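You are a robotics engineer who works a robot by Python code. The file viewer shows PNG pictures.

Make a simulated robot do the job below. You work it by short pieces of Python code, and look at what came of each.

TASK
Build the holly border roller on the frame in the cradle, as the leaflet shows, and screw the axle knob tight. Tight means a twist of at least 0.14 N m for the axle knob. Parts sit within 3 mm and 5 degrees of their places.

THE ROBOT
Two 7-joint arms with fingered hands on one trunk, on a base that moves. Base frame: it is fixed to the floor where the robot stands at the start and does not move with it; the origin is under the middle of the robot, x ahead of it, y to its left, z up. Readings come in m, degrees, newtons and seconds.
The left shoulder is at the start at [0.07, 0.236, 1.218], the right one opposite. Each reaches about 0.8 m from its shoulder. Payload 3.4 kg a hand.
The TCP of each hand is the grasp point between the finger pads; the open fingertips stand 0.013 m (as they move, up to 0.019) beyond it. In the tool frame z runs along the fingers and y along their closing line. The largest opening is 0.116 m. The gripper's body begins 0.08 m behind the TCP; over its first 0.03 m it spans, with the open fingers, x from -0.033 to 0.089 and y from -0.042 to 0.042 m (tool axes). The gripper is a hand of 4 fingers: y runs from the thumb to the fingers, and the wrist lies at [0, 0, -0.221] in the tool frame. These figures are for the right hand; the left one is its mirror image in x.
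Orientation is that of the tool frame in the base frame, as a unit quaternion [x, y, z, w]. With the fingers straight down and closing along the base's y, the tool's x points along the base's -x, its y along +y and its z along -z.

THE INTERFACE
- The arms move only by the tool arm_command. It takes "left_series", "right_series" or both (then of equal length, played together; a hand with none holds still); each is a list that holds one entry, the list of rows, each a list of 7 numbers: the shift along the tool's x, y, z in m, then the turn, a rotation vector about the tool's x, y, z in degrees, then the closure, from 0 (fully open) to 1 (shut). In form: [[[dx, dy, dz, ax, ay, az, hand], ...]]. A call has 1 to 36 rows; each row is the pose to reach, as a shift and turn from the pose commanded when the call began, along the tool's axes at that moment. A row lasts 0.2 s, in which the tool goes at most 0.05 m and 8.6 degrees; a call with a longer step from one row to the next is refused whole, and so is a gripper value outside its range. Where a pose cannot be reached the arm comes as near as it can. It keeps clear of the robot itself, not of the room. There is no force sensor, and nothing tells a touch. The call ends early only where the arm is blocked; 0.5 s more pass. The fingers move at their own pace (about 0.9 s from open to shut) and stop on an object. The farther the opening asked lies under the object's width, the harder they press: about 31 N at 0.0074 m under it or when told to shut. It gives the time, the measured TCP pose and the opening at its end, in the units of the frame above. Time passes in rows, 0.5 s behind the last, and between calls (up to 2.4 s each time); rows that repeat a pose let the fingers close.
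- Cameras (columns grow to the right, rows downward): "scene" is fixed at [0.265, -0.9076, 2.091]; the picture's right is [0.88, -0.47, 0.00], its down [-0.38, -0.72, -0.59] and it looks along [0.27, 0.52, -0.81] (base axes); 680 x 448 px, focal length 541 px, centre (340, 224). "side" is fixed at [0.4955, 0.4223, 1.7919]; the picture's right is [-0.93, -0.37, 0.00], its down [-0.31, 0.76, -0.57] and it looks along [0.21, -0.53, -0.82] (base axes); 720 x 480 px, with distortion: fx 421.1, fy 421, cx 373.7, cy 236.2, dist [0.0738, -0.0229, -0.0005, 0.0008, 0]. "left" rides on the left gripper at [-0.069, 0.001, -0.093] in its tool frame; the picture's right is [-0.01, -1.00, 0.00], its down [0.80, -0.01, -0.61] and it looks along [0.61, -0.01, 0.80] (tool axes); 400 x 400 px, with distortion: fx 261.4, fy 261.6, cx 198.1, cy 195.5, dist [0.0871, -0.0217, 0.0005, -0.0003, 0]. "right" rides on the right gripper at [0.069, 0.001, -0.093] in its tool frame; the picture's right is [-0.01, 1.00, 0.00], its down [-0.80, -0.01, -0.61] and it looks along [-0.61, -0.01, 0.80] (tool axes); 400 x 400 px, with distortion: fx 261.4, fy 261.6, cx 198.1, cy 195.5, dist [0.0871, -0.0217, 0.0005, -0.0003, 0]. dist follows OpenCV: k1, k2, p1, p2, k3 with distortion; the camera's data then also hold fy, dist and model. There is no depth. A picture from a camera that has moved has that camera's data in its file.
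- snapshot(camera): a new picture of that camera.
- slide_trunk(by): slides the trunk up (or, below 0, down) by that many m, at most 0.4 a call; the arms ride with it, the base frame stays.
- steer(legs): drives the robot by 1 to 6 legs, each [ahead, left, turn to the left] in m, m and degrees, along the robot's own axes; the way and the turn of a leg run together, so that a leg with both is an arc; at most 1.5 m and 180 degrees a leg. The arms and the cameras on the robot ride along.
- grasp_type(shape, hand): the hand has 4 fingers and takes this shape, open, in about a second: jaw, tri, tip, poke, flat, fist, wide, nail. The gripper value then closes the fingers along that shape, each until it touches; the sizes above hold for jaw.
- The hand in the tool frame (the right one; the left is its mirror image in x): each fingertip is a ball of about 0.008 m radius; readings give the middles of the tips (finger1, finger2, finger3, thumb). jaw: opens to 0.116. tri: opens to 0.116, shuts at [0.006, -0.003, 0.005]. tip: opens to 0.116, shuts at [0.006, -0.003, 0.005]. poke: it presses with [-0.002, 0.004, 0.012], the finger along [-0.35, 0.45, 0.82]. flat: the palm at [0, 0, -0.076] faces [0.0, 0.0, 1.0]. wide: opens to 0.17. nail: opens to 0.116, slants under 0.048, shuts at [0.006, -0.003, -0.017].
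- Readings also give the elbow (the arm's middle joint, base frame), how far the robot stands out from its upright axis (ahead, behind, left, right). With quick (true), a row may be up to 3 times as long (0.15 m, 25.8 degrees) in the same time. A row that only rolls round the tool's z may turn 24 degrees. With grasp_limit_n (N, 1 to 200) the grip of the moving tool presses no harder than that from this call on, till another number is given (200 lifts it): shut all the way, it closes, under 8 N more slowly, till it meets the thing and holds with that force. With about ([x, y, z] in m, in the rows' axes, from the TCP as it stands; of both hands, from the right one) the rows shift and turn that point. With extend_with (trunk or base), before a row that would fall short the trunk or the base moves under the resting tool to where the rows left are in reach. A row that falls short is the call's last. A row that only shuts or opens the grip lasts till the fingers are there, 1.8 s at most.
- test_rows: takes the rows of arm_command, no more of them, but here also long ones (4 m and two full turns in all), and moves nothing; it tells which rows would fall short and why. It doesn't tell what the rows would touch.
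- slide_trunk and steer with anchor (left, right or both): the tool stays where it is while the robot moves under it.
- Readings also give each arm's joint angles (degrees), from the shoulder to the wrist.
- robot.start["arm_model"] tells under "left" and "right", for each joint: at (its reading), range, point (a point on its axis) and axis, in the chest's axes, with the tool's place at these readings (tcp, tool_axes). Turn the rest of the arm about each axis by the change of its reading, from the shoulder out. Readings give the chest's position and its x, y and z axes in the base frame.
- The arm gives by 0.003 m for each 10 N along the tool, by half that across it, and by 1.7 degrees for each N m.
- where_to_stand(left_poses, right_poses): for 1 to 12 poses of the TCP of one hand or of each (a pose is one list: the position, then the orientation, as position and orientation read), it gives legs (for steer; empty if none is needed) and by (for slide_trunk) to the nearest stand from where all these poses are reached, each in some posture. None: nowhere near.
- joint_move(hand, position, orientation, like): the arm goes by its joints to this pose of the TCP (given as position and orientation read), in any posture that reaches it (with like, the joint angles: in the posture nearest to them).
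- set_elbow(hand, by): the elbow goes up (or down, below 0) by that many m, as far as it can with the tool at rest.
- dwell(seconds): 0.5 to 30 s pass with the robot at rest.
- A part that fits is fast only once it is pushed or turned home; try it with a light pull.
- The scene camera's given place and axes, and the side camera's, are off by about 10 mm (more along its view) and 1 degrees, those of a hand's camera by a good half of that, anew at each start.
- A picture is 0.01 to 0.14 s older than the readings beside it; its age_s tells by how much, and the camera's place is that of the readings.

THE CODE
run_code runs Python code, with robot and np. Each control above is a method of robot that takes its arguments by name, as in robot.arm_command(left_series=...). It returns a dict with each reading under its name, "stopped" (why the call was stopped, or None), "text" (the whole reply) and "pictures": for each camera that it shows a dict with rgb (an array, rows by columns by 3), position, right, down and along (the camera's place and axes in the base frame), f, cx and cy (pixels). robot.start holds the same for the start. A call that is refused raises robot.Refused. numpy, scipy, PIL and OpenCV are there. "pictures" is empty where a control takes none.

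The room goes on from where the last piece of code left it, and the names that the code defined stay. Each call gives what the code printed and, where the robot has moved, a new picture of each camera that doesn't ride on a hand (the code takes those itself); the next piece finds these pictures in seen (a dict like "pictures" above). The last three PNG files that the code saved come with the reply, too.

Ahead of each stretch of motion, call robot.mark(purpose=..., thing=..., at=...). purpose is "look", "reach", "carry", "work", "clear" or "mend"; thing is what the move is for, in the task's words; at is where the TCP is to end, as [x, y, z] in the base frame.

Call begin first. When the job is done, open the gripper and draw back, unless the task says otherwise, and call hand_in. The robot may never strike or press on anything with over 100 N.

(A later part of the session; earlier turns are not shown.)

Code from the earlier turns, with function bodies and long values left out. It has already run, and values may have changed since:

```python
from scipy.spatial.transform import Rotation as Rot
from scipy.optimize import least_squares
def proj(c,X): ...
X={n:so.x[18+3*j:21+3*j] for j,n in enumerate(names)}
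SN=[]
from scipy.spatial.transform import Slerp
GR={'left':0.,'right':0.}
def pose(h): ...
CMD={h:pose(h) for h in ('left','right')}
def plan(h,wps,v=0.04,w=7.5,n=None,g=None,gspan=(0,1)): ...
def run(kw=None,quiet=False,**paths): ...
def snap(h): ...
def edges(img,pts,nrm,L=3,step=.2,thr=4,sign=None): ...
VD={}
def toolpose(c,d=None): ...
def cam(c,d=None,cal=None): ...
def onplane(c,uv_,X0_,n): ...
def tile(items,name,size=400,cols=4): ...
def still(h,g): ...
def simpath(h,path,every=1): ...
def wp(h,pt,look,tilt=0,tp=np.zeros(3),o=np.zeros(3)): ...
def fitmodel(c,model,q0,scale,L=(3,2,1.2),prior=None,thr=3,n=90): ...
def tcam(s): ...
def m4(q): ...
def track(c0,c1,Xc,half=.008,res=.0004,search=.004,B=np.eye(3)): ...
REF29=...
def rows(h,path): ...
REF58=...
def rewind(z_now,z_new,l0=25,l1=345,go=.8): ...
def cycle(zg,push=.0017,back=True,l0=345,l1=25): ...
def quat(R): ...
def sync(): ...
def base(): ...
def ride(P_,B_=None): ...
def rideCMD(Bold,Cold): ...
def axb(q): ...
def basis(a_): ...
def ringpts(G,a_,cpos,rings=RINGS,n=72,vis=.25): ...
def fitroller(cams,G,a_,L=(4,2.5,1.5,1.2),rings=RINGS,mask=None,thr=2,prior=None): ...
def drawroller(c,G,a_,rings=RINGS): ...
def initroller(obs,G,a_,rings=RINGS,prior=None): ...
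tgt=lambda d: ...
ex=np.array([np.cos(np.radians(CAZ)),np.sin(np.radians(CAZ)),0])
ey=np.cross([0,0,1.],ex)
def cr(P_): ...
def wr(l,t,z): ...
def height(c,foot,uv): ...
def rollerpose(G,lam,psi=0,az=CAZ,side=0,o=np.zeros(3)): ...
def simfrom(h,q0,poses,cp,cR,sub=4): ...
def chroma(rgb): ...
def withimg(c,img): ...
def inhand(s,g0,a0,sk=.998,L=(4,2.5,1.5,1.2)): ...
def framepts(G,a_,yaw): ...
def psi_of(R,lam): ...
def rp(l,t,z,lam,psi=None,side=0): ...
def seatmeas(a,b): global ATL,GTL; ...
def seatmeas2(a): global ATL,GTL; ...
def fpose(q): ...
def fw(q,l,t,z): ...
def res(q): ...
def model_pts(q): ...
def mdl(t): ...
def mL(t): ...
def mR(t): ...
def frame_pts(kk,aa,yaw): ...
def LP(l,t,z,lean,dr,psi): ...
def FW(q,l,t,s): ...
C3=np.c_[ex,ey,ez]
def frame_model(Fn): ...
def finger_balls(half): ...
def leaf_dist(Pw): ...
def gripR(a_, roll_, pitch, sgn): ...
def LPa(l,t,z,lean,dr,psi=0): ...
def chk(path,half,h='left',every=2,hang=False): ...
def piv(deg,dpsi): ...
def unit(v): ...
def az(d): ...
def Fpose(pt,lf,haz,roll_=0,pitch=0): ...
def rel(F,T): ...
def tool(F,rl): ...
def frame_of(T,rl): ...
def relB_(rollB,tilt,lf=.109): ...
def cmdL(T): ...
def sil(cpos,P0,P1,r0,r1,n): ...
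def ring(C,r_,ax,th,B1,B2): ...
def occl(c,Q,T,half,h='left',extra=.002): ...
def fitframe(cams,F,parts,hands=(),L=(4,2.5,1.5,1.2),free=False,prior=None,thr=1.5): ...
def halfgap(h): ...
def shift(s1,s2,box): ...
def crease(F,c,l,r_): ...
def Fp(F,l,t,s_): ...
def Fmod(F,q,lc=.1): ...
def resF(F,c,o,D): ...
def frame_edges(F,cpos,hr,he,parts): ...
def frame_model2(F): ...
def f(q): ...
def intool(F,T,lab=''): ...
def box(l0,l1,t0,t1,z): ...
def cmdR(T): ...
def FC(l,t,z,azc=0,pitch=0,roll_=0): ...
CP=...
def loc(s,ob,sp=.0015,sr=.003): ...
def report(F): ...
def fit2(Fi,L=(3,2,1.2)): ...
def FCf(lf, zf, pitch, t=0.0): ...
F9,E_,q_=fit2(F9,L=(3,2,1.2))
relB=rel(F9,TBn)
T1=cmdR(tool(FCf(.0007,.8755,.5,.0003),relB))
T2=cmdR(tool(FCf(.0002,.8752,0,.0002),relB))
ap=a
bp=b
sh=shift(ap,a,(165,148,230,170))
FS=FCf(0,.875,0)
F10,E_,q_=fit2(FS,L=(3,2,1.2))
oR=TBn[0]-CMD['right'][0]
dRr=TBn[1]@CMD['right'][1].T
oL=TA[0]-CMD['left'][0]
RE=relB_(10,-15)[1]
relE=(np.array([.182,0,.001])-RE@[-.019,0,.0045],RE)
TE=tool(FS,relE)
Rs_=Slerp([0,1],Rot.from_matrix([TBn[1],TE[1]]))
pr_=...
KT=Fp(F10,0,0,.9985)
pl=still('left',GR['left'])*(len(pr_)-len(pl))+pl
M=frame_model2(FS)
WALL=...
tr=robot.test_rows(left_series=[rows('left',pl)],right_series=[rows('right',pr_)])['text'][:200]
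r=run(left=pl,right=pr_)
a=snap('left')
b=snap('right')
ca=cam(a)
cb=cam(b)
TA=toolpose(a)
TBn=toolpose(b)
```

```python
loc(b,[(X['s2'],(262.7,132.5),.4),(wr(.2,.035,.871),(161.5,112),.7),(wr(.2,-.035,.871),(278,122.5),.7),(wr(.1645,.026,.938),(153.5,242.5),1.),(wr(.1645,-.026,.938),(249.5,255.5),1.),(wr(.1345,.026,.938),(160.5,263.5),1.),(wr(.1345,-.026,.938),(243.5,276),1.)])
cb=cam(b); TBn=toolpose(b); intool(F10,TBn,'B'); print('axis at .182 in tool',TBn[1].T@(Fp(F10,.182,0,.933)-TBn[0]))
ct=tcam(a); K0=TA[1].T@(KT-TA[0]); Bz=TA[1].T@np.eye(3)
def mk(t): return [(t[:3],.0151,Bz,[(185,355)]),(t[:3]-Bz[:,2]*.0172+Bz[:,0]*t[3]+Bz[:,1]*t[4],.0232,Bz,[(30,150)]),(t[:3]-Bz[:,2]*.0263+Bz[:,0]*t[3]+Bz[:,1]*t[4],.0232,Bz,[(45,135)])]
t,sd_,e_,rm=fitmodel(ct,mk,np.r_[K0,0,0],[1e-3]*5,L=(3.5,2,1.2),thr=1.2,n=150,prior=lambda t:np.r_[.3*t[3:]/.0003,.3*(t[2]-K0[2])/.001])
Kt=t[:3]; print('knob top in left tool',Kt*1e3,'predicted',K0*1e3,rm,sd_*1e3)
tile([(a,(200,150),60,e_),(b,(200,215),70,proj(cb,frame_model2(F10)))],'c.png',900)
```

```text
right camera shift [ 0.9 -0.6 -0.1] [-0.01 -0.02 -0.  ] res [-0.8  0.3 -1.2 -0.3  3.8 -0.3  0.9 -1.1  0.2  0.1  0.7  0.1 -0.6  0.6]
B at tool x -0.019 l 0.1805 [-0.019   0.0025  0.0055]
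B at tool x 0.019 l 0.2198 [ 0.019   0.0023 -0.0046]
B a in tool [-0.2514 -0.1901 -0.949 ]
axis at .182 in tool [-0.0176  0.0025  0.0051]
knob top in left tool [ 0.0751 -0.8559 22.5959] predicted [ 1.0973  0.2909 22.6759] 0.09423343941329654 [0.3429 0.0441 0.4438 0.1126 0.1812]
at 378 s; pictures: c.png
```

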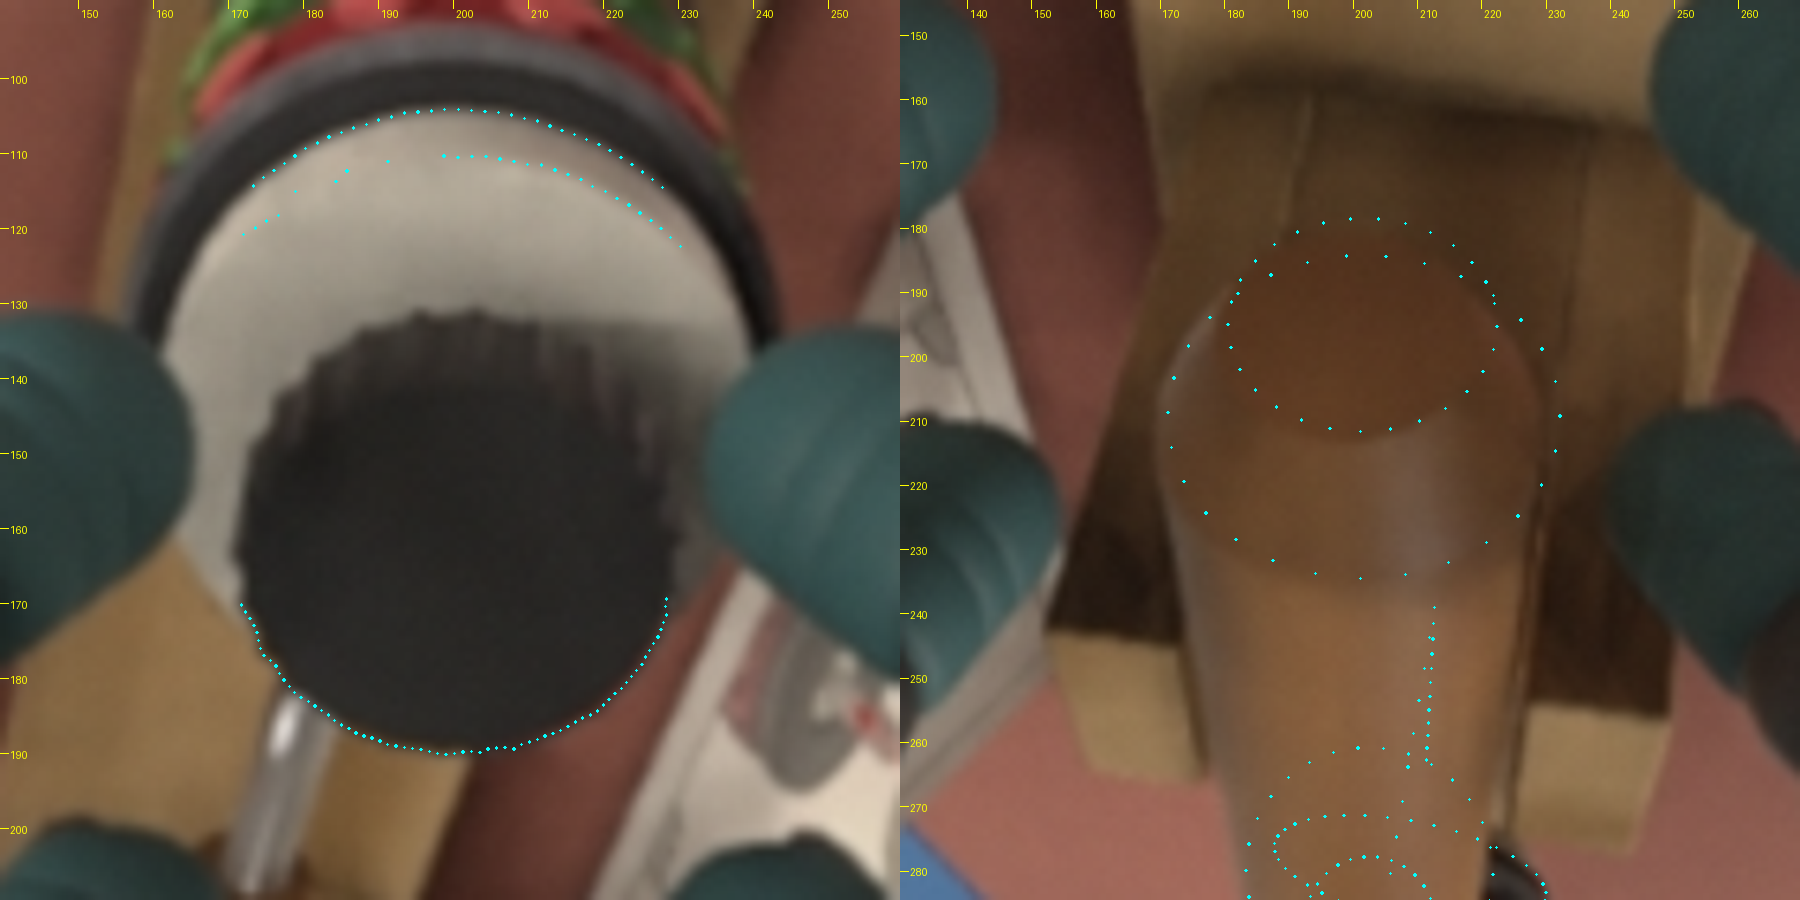

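```python
pb=CMD['right'][0]+TBn[1]@np.array([0,.0017,.0006]); Rb=CMD['right'][1]
pr_=[(pb,Rb,.66),(pb,Rb,.70),(pb,Rb,.76),(pb,Rb,1.),(pb,Rb,1.),(pb,Rb,1.)]
pa=CMD['left'][0]+TA[1]@np.array([Kt[0],Kt[1],Kt[2]-.0003]); Ra=CMD['left'][1]
pl=plan('left',[(pa,Ra)],n=5,g=.79)
ap=a; bp=b
r=run(left=pl,right=pr_,kw=dict(grasp_limit_n=18))
a=snap('left'); b=snap('right'); print(r['right_fingertips'],r['left_fingertips'])
VD[a['id']]=np.zeros(6); TA=toolpose(a); ct=tcam(a); Bz=TA[1].T@np.eye(3)
def mk(t): return [(t[:3],.0151,Bz,[(235,305),(170,200),(340,370)]),(t[:3]-Bz[:,2]*.0172+Bz[:,0]*t[3]+Bz[:,1]*t[4],.0232,Bz,[(50,130)]),(t[:3]-Bz[:,2]*.0263+Bz[:,0]*t[3]+Bz[:,1]*t[4],.0232,Bz,[(55,125)])]
t,sd_,e_,rm=fitmodel(ct,mk,np.r_[0,0,.0003,0,0],[1e-3]*5,L=(3.5,2,1.2),thr=1.2,n=150,prior=lambda t:np.r_[.3*t[3:]/.0003,.3*(t[2]-.0003)/.001]); print('knob top in left tool',t[:3]*1e3,rm)
tile([(a,(200,180),90,e_),(b,(200,290),110,[])],'c.png',950)
```

```text
left rows 6 err mm [ 0.5  1.3 -3.9] deg [ 0.02 -0.11  0.41]
right rows 6 err mm [ 2.6 -0.3  2. ] deg [ 0.2  -0.3  -0.36]
t 379.4 stopped None base [0.2139, -0.1754, -6.6] chest [0.2164, -0.176, 1.0343]
left [0.6658, -0.1398, 0.9964] [0.83, -0.557, 0.001, 0.001] 0.0246 [132.9, 26.7, -110.6, 92.4, -52.6, 90.0, 87.3] elbow [0.513, 0.127, 1.2009]
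right [0.6881, -0.3386, 0.9332] [0.742, -0.652, -0.038, -0.151] 0.0235 [107.2, 44.8, -91.7, 101.2, -72.3, 80.2, 43.2] elbow [0.4407, -0.6103, 1.0979]
[[0.0179, 0.0026, -0.0035], [-0.0195, 0.0175, 0.003], [-0.0192, -0.0194, 0.0033], [0.0196, -0.0104, 0.0003]] [[-0.0192, 0.0212, 0.0048], [0.0196, 0.021, 0.0054], [0.0189, -0.0208, 0.0041], [-0.0179, -0.0202, 0.0047]]
knob top in left tool [-1.2767  0.0855 -2.0098] 0.157184687750966
at 379 s; pictures: scene, side, c.png
```

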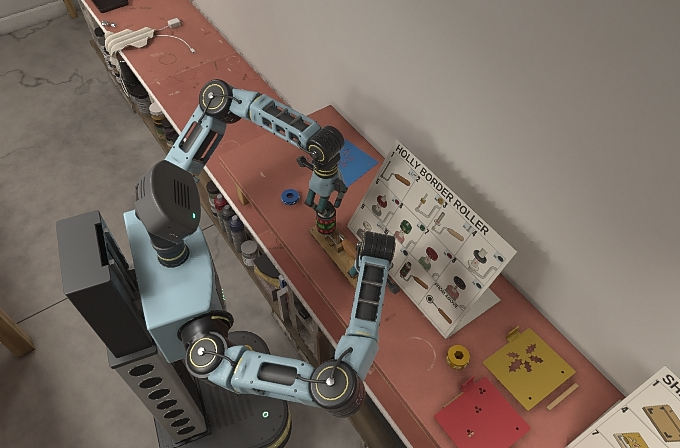

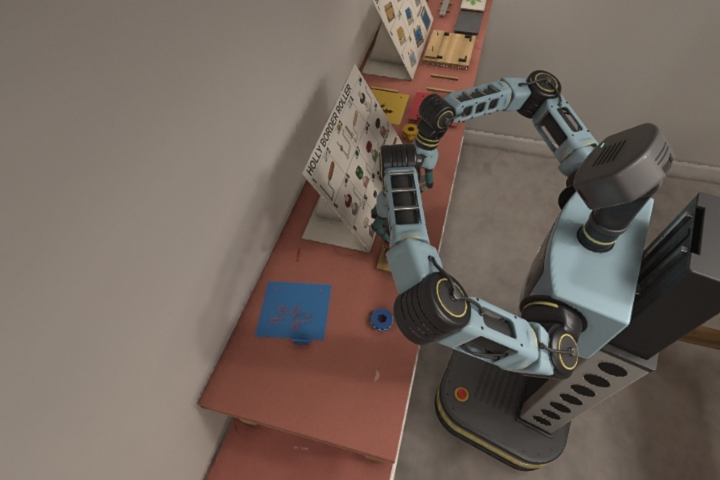

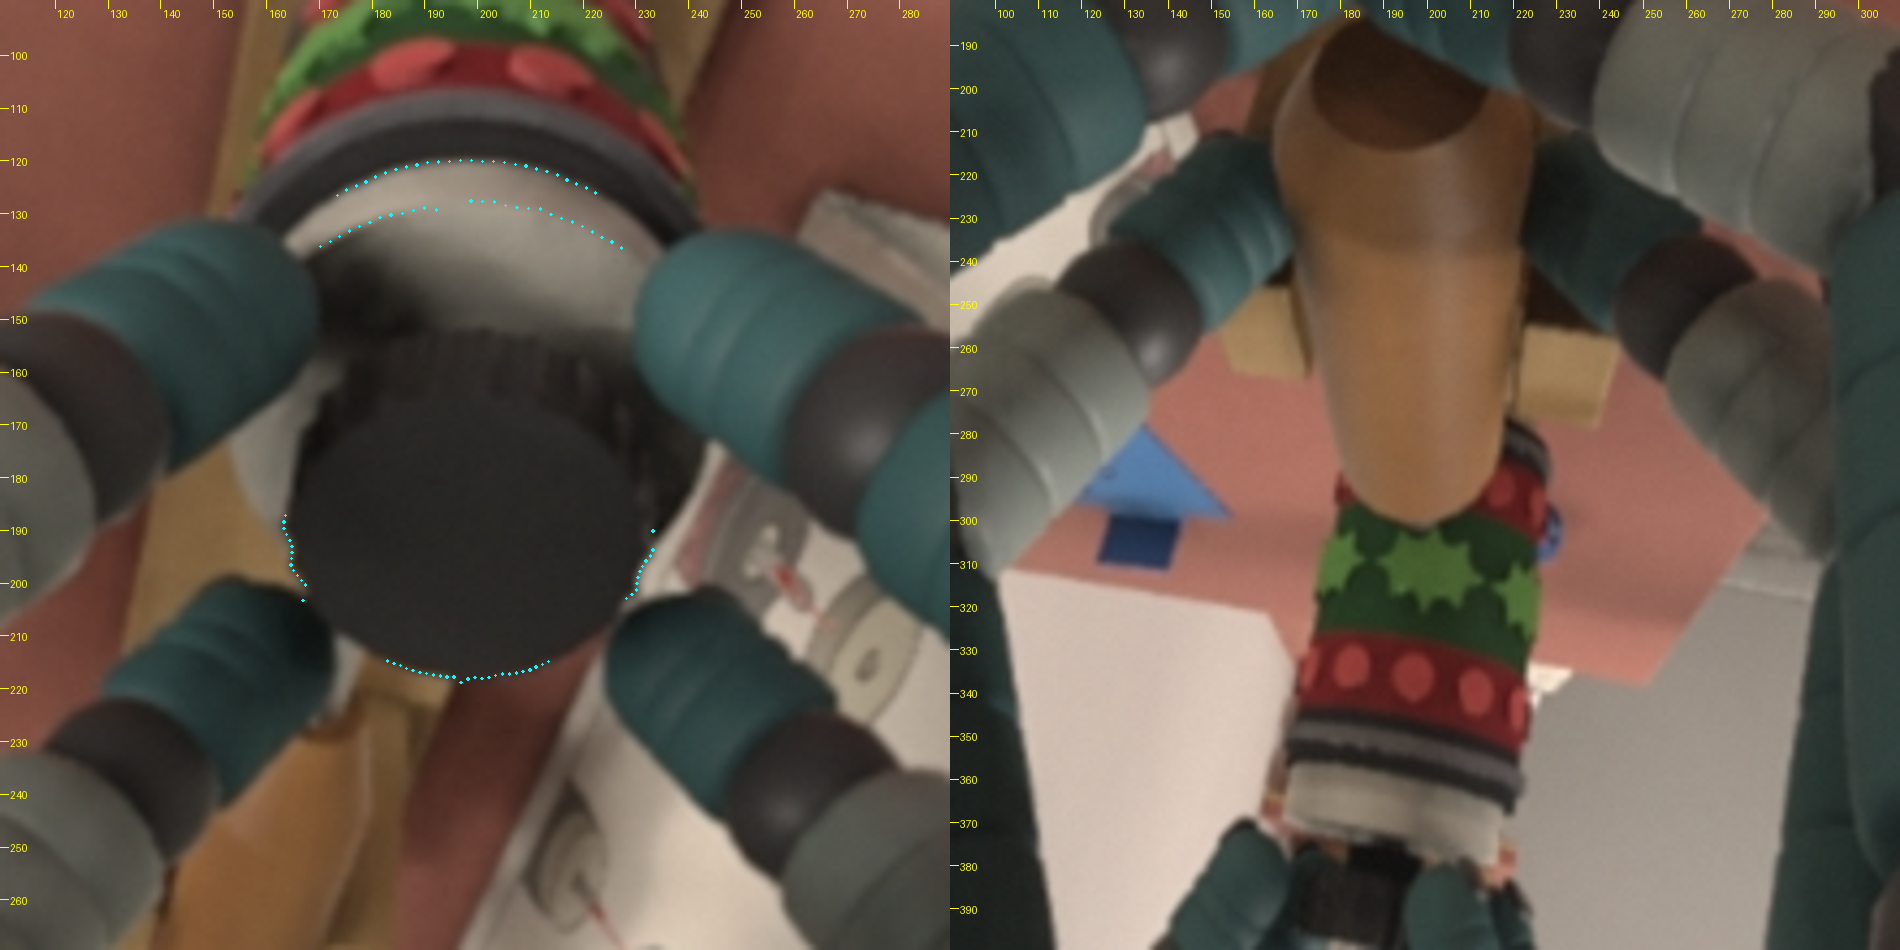

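```python
robot.mark(purpose='work',thing='axle knob',at=[float(v) for v in KT])
pa=CMD['left'][0]+TA[1]@np.array([-.0012,0,-.0014]); Ra=CMD['left'][1]
a_open=a; b_open=b
r=run(left=[(pa,Ra,.80),(pa,Ra,.83),(pa,Ra,1.),(pa,Ra,1.)],kw=dict(grasp_limit_n=10))
a=snap('left'); b=snap('right'); print(r['left_fingertips'],r['right_fingertips'])
def enh(s,lo=10,hi=90):
    g=np.clip((s['rgb'].astype(float)-lo)/(hi-lo),0,1); return dict(rgb=(g*255).astype(np.uint8))
KL=[(a,b,dict(r))]
tile([(enh(a),(199,180),55,[]),(enh(b,10,80),(188,375),25,[])],'c.png',950)
```

```text
left rows 4 err mm [ 1.   1.6 -3.4] deg [ 0.02 -0.11  0.41]
t 382.1 stopped None base [0.2139, -0.1754, -6.6] chest [0.2164, -0.1762, 1.0333]
left [0.6658, -0.1384, 0.9983] [0.83, -0.557, 0.001, 0.001] 0.0026 [134.3, 26.4, -112.0, 92.2, -51.3, 89.5, 86.5] elbow [0.5132, 0.1289, 1.2054]
[[-0.0195, 0.0099, 0.0041], [0.019, 0.0087, 0.0055], [0.0194, -0.0081, 0.0042], [-0.0205, -0.0074, 0.0038]] [[0.0179, 0.0026, -0.0035], [-0.0195, 0.0175, 0.003], [-0.0192, -0.0194, 0.0033], [0.0196, -0.0104, 0.0003]]
at 382 s; pictures: scene, side, c.png
```

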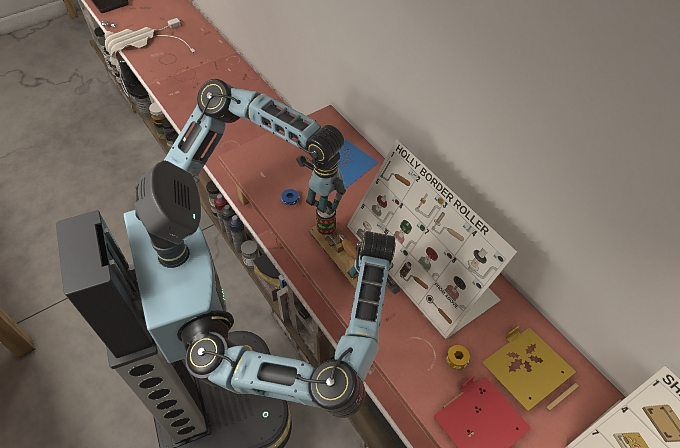

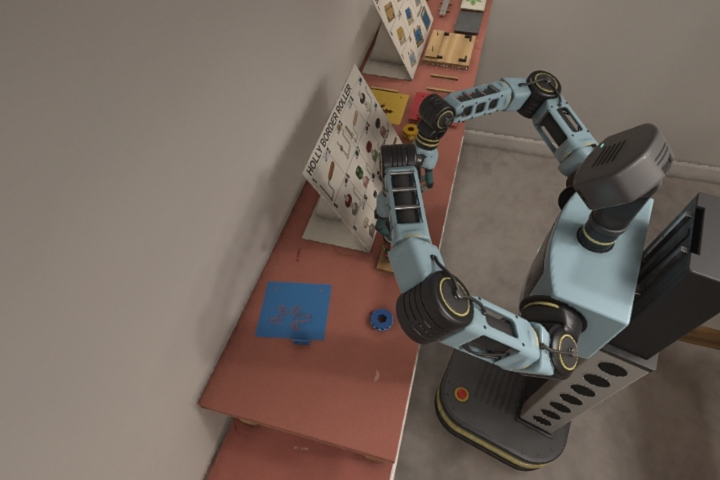

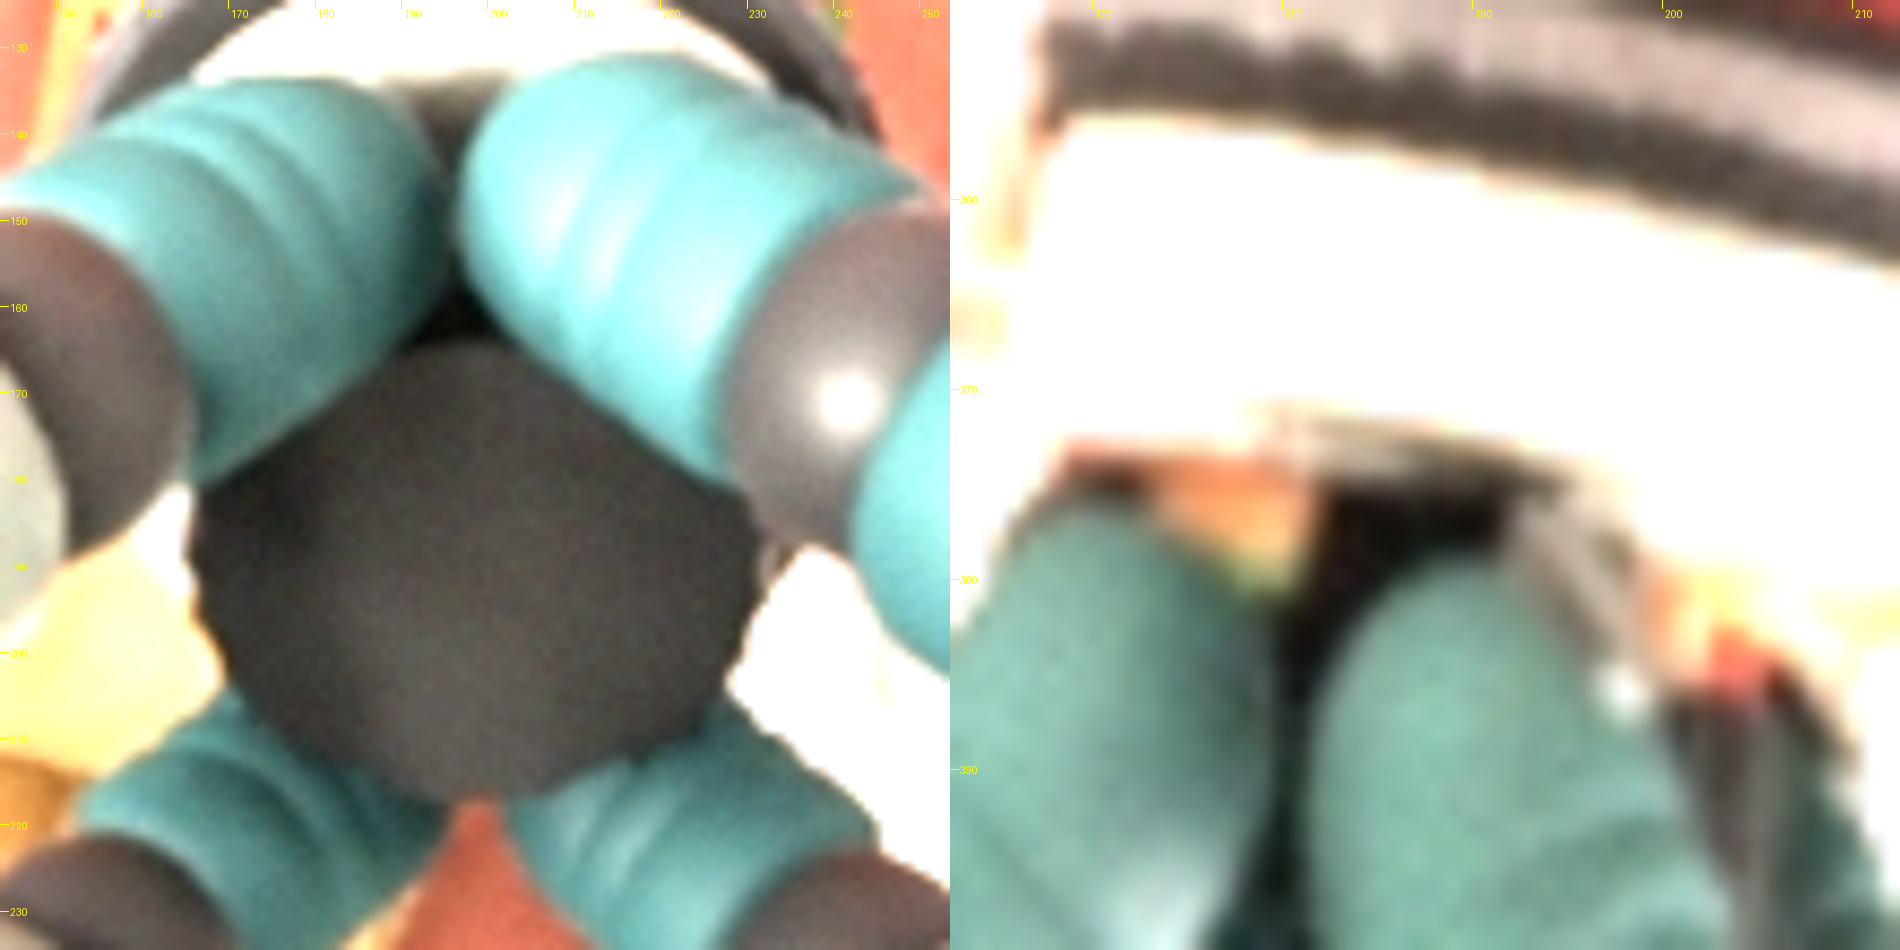

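```python
def knob_phase(s,arcs=((150,215),(235,305),(325,385)),K=None,plot=False):
    ct=tcam(s); K=np.array([0,0,-.0005]) if K is None else K
    th=np.radians(np.arange(0,360,1.)); Bz=np.eye(3)
    for L_ in (3,2):
        Q=K+.0150*np.c_[np.cos(th),np.sin(th),0*th]; p=proj(ct,Q); c0=proj(ct,K)[0]; tg=np.roll(p,-1,0)-np.roll(p,1,0); nr=np.c_[tg[:,1],-tg[:,0]]; nr/=np.linalg.norm(nr,axis=1)[:,None]; nr*=np.sign(((p-c0)*nr).sum(1))[:,None]
        e,ok=edges(np.sqrt(s['rgb'].astype(np.float32))*16,p,nr,L_,thr=3); an=np.degrees(np.arctan2(-(p-c0)[:,1],(p-c0)[:,0]))%360
        ok&=np.any([((an-a0)%360)<=((a1-a0)%360) for a0,a1 in arcs],axis=0)
        W=onplane(ct,e[ok],K,np.array([0,0,1.]))-K; rr_=np.hypot(W[:,0],W[:,1]); t=np.arctan2(W[:,1],W[:,0])
        A=np.c_[np.ones_like(t),np.cos(t),np.sin(t),np.cos(24*t),np.sin(24*t)]
        x=least_squares(lambda x:(A@x-rr_*1e3),[15,0,0,0,0],loss='soft_l1',f_scale=.15).x; K=K+[x[1]*1e-3*.7,x[2]*1e-3*.7,0]
    return np.degrees(np.arctan2(x[4],x[3]))/24,np.hypot(x[3],x[4]),np.median(np.abs(A@x-rr_*1e3)),len(t),(np.degrees(t),rr_*1e3)
def handyaw(s0,s1):
    """true turn of the left camera between two pictures, from cradle and leaflet features (deg, + = clockwise from above)"""
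    VD[s0['id']]=np.zeros(6); VD[s1['id']]=np.zeros(6); c0=cam(s0); c1=cam(s1); ob=[]
    for Xc,half,B_ in [(x[1],x[2],x[3]) for x in REF58[:5]+REF29[5:]]+[(wr(.06,.0,.859)+ey*.1-ex*.12,.01,np.eye(3))][:0]:
        u0=proj(c0,Xc)[0]; u1=proj(c1,Xc)[0]
        if min(u0.min(),u1.min())<10 or max(u0.max(),u1.max())>385 or occl(c0,Xc[None],toolpose(s0),.012,'left',.004)[0] or occl(c1,Xc[None],toolpose(s1),.012,'left',.004)[0]: continue
        u,qq=track(c0,c1,Xc,half=half,B=B_,search=.004)
        if u is not None and qq>.85: ob.append((Xc,u))
    Pw=np.array([o[0] for o in ob]); U=np.array([o[1] for o in ob])
    so=least_squares(lambda d:np.r_[((proj(cam(s1,d),Pw)-U)/.2).ravel(),d/np.r_[[.001]*3,.002,.002,.01]],np.zeros(6),x_scale=1e-3,loss='soft_l1')
    R1=toolpose(s1,so.x)[1]; R0=toolpose(s0)[1]; return -np.degrees(Rot.from_matrix(R1@R0.T).as_rotvec()[2]),len(ob),np.abs(so.fun[:-6]).mean()*.2
ph0=knob_phase(a); print('open',knob_phase(a_open,K=np.array([-.0012,0,-.002]))[:4],'closed',ph0[:4],'yaw on closing',handyaw(a_open,a))
aK0=a; bK0=b; TURN=0
def step(deg,n=2):
    global TURN,a,b
    p0,R0_=CMD['left']; r=run(left=[(p0,R0_@Rot.from_euler('z',deg*(i+1)/n,degrees=True).as_matrix(),GR['left']) for i in range(n)],quiet=True); TURN+=deg
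    a=snap('left'); b=snap('right'); KL.append((a,b,dict(r)))
    pm,Rm=pose('left'); ph=knob_phase(a)
    print('commanded',TURN,'camera',np.round(handyaw(aK0,a),2),'err',((pm-CMD['left'][0])*1e3).round(1),np.degrees(Rot.from_matrix(Rm@CMD['left'][1].T).as_rotvec()).round(2),'j7',r['left_joint angles'][6],'knob phase in hand',np.round(ph[:4],2),'stopped',r['stopped'])
    print(r['left_fingertips'],'drum in right picture',shift(bK0,b,(170,305,225,365)),'handle',shift(bK0,b,(165,185,225,240)))
    return ph
ph1=step(6)
import matplotlib; matplotlib.use('Agg'); import matplotlib.pyplot as plt
def plotph(L_):
    fig,ax=plt.subplots(len(L_),1,figsize=(16,2.2*len(L_)),squeeze=False)
    for x,p_ in zip(ax[:,0],L_): x.plot(*p_[4],'.'); x.set_xlim(-180,180); x.set_ylim(14,16); x.set_xticks(range(-180,181,15)); x.grid()
    fig.tight_layout(); fig.savefig('d.png',dpi=90); plt.close(fig)
plotph([ph0,ph1])
tile([(enh(aK0),(199,185),50,[]),(enh(a),(199,185),50,[])],'c.png',900)
```

```text
open (np.float64(6.618414620230687), np.float64(0.05562480259995169), np.float64(0.1337808139264336), 160) closed (np.float64(-6.006655393334381), np.float64(0.06840768272261377), np.float64(0.16959226109018122), 202) yaw on closing (np.float64(0.04383548550482949), 7, np.float64(0.09140070751028467))
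commanded 6 camera [5.44 6.   0.1 ] err [ 0.6  1.1 -3. ] [ 0.27 -0.14  0.97] j7 81.7 knob phase in hand [  3.61   0.01   0.14 192.  ] stopped None
[[-0.0195, 0.0099, 0.0041], [0.0194, 0.0077, 0.004], [0.019, -0.0106, 0.0038], [-0.0201, -0.0059, 0.0043]] drum in right picture (np.float64(-0.2), np.float64(0.13), 0.99) handle (np.float64(0.23), np.float64(0.15), 1.0)
Traceback (most recent call last):
  File "code227", line 35, in <module>
    import matplotlib; matplotlib.use('Agg'); import matplotlib.pyplot as plt
    ^^^^^^^^^^^^^^^^^
ModuleNotFoundError: No module named 'matplotlib'
at 385 s; pictures: scene, side
```

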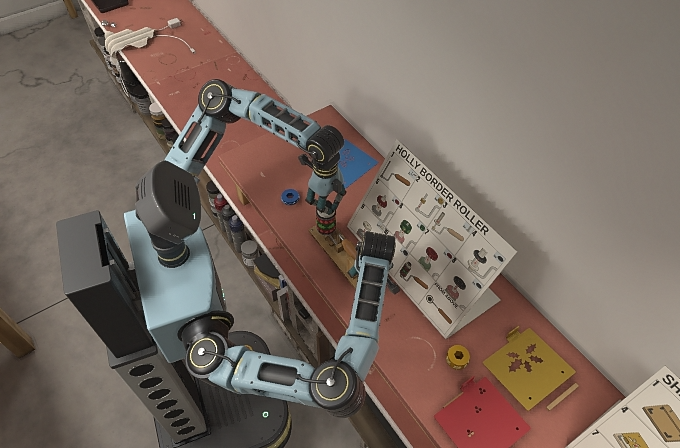

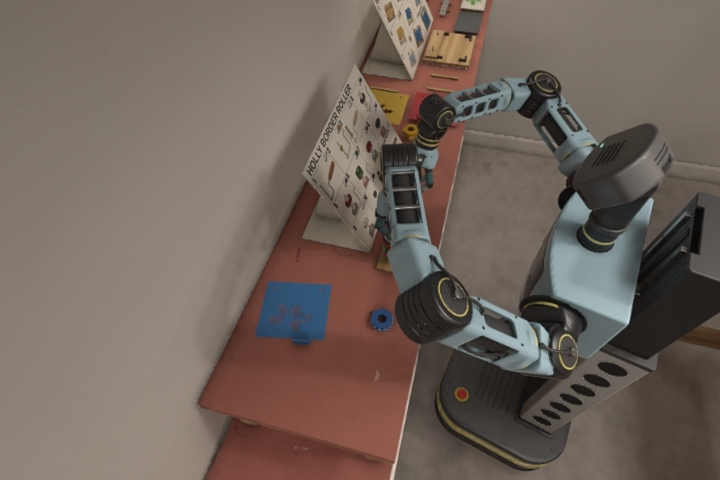

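```python
tile([(enh(aK0),(199,185),50,[]),(enh(a),(199,185),50,[])],'c.png',900)
for s in SN:
    if s['h']=='left' and 128<s['id']<146 and 'cmd' in s:
        Rm=Rot.from_quat(s['q']).as_matrix(); print(s['id'],'look',round(np.degrees(np.arctan2(s['cmd'][1][1,0],s['cmd'][1][0,0]))%360),'z',s['cmd'][0][2].round(4),'err deg',np.degrees(Rot.from_matrix(Rm@s['cmd'][1].T).as_rotvec()).round(2),np.abs(np.array(s['tips'])[:,1]).round(4))
```

```text
130 look 345 z 0.9979 err deg [-0.1   0.13  0.3 ] [0.0099 0.0105 0.0085 0.0065]
132 look 25 z 0.9979 err deg [ 0.16 -0.2  -0.18] [0.01   0.0105 0.0085 0.0065]
134 look 345 z 1.0028 err deg [ 0.23 -0.03 -0.06] [0.0204 0.0204 0.0183 0.0194]
136 look 345 z 1.0004 err deg [ 0.21 -0.14 -0.06] [0.0204 0.0204 0.0192 0.0205]
138 look 345 z 0.9993 err deg [ 0.11 -0.01  0.05] [0.0204 0.0203 0.0196 0.02  ]
140 look 345 z 0.9982 err deg [ 0.24  0.08 -0.06] [0.0193 0.0197 0.0196 0.0191]
142 look 345 z 0.9971 err deg [ 0.    0.   -0.06] [0.0196 0.0192 0.0197 0.0189]
at 385 s; pictures: c.png
```

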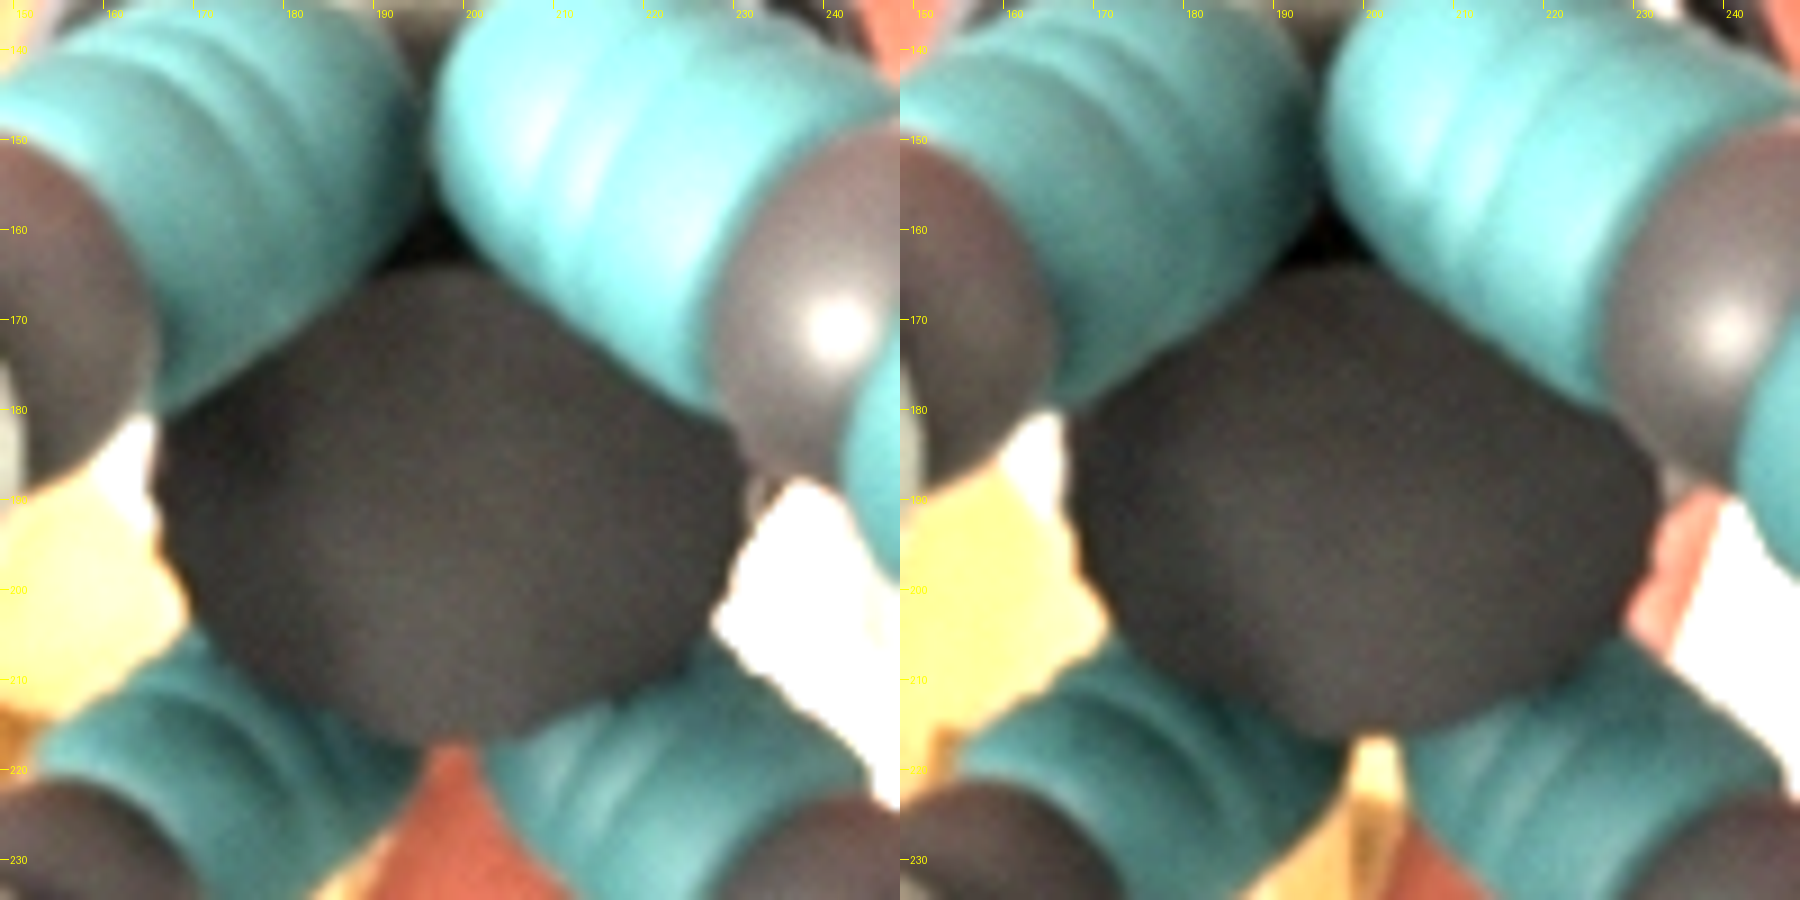

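```python
aK1=a
ph2=step(5)
def fingers_shift(s0,s1):
    nL=shift(s0,s1,(130,140,185,172)); nR=shift(s0,s1,(210,138,262,175)); fL=shift(s0,s1,(140,215,180,245)); fR=shift(s0,s1,(215,215,258,245)); print(nL,nR,fL,fR)
    return ((fL[0]+fR[0])/2*.132-(nL[0]+nR[0])/2*.109)/261.4*1e3
print('pair offset mm',fingers_shift(aK0,aK1),fingers_shift(aK0,a))
tile([(enh(aK1),(199,185),50,[]),(enh(a),(199,185),50,[]),(a,(200,200),200,[]),(b,(200,200),200,[])],'c.png',800,cols=2)
```

```text
commanded 11 camera [10.43  6.    0.12] err [ 1.1  1.1 -2.4] [ 0.43 -0.13  0.91] j7 76.9 knob phase in hand [  6.35   0.06   0.25 129.  ] stopped None
[[-0.0195, 0.0099, 0.0041], [0.0195, 0.0044, 0.0041], [0.019, -0.0106, 0.0038], [-0.0206, -0.0057, 0.0036]] drum in right picture (np.float64(-1.13), np.float64(-0.55), 0.97) handle (np.float64(0.23), np.float64(0.27), 0.99)
(np.float64(-0.06), np.float64(-0.03), 0.98) (np.float64(-0.03), np.float64(0.22), 0.93) (np.float64(2.83), np.float64(0.72), 0.93) (np.float64(1.59), np.float64(0.19), 0.98)
(np.float64(-0.15), np.float64(-0.02), 0.95) (np.float64(-1.43), np.float64(-0.85), 0.88) (np.float64(5.97), np.float64(1.03), 0.91) (np.float64(1.55), np.float64(0.23), 0.97)
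pair offset mm 1.1347551644988525 2.2281178270849273
at 388 s; pictures: scene, side, c.png
```

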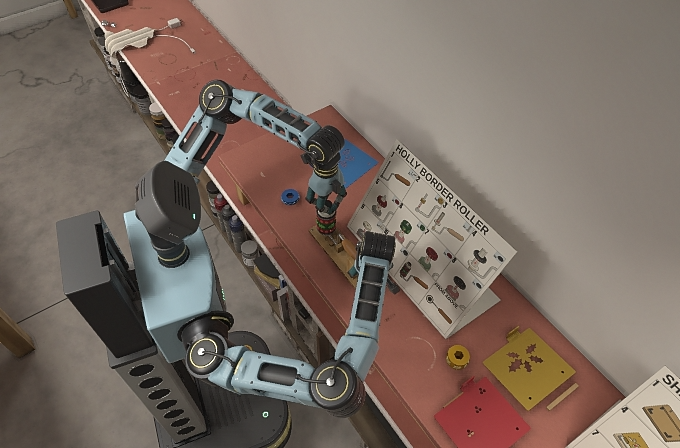

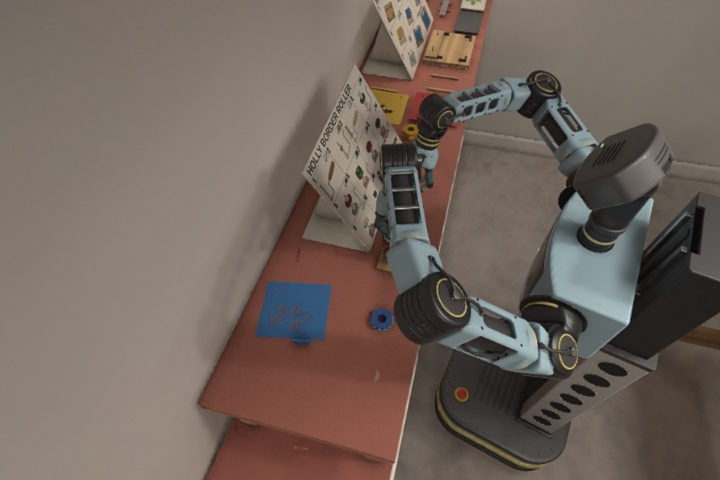

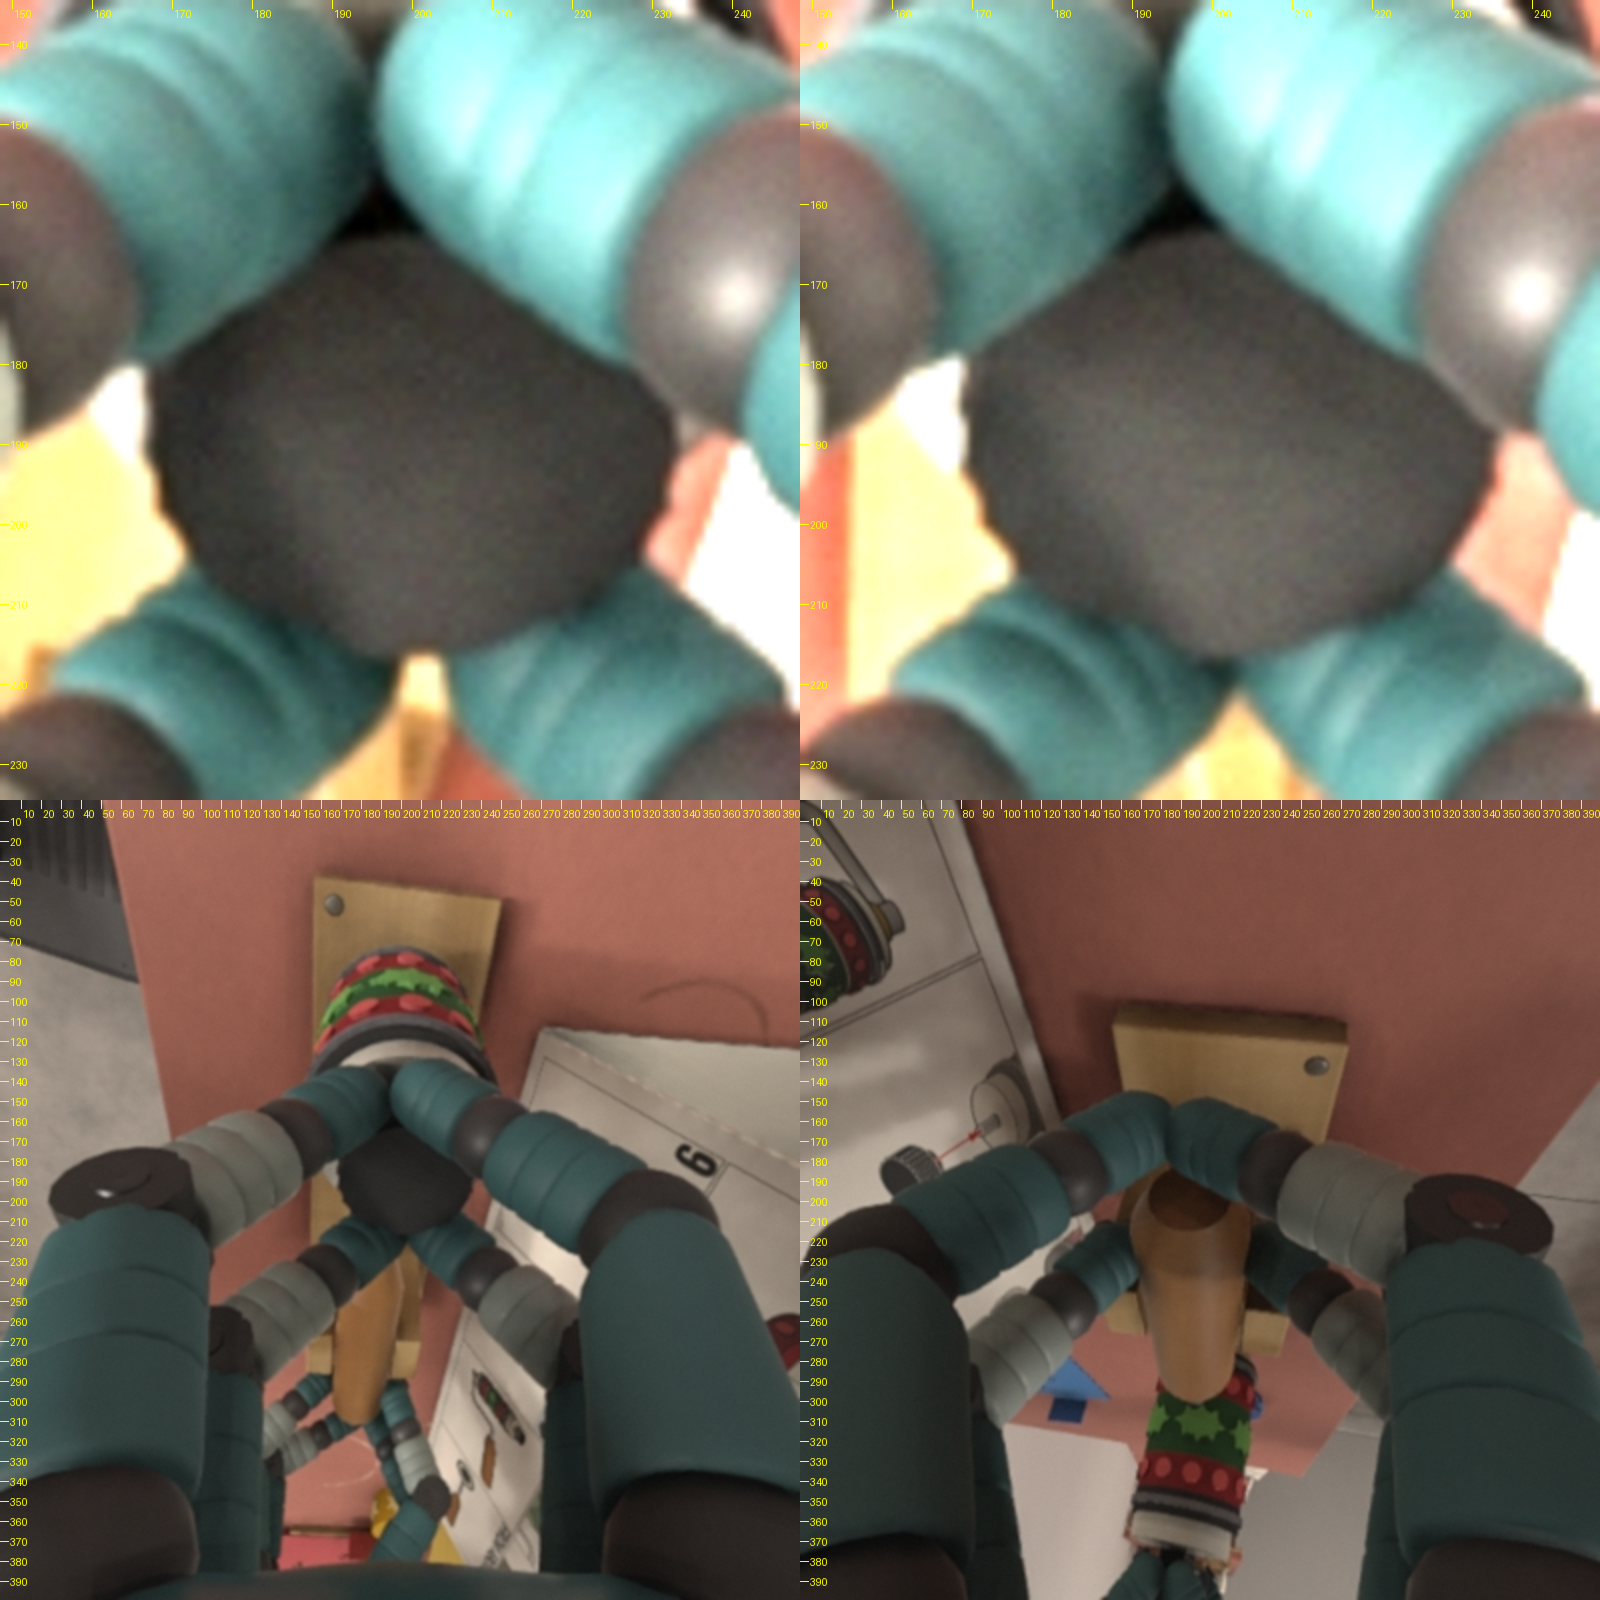

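```python
aK2=a; bK2=b
r=run(left=still('left',.86)+still('left',.79)*2)
a=snap('left'); b=snap('right')
print('spring-back deg',np.round(handyaw(aK2,a),2),'total turn',np.round(handyaw(aK0,a),2),'drum in right picture',shift(bK0,b,(170,305,225,365)),shift(b_open,b,(170,305,225,365)))
tile([(enh(a_open,8,70),(199,180),45,[]),(enh(a,8,70),(199,180),45,[]),(enh(b_open,8,70),(186,380),20,[]),(enh(b,8,70),(186,380),20,[])],'c.png',850,cols=2)
```

```text
left rows 3 err mm [ 0.7  2.7 -1.7] deg [ 0.36 -0.22  0.5 ]
t 391.4 stopped None base [0.2139, -0.1754, -6.6] chest [0.2162, -0.1761, 1.0333]
left [0.6655, -0.1373, 1.0] [0.774, -0.634, 0.0, -0.002] 0.0244 [132.9, 26.8, -110.1, 92.0, -52.8, 90.9, 76.5] elbow [0.5138, 0.1268, 1.2033]
spring-back deg [0.31 6.   0.06] total turn [10.75  6.    0.07] drum in right picture (np.float64(0.04), np.float64(0.08), 0.99) (np.float64(-0.2), np.float64(0.03), 0.99)
at 391 s; pictures: scene, side, c.png
```

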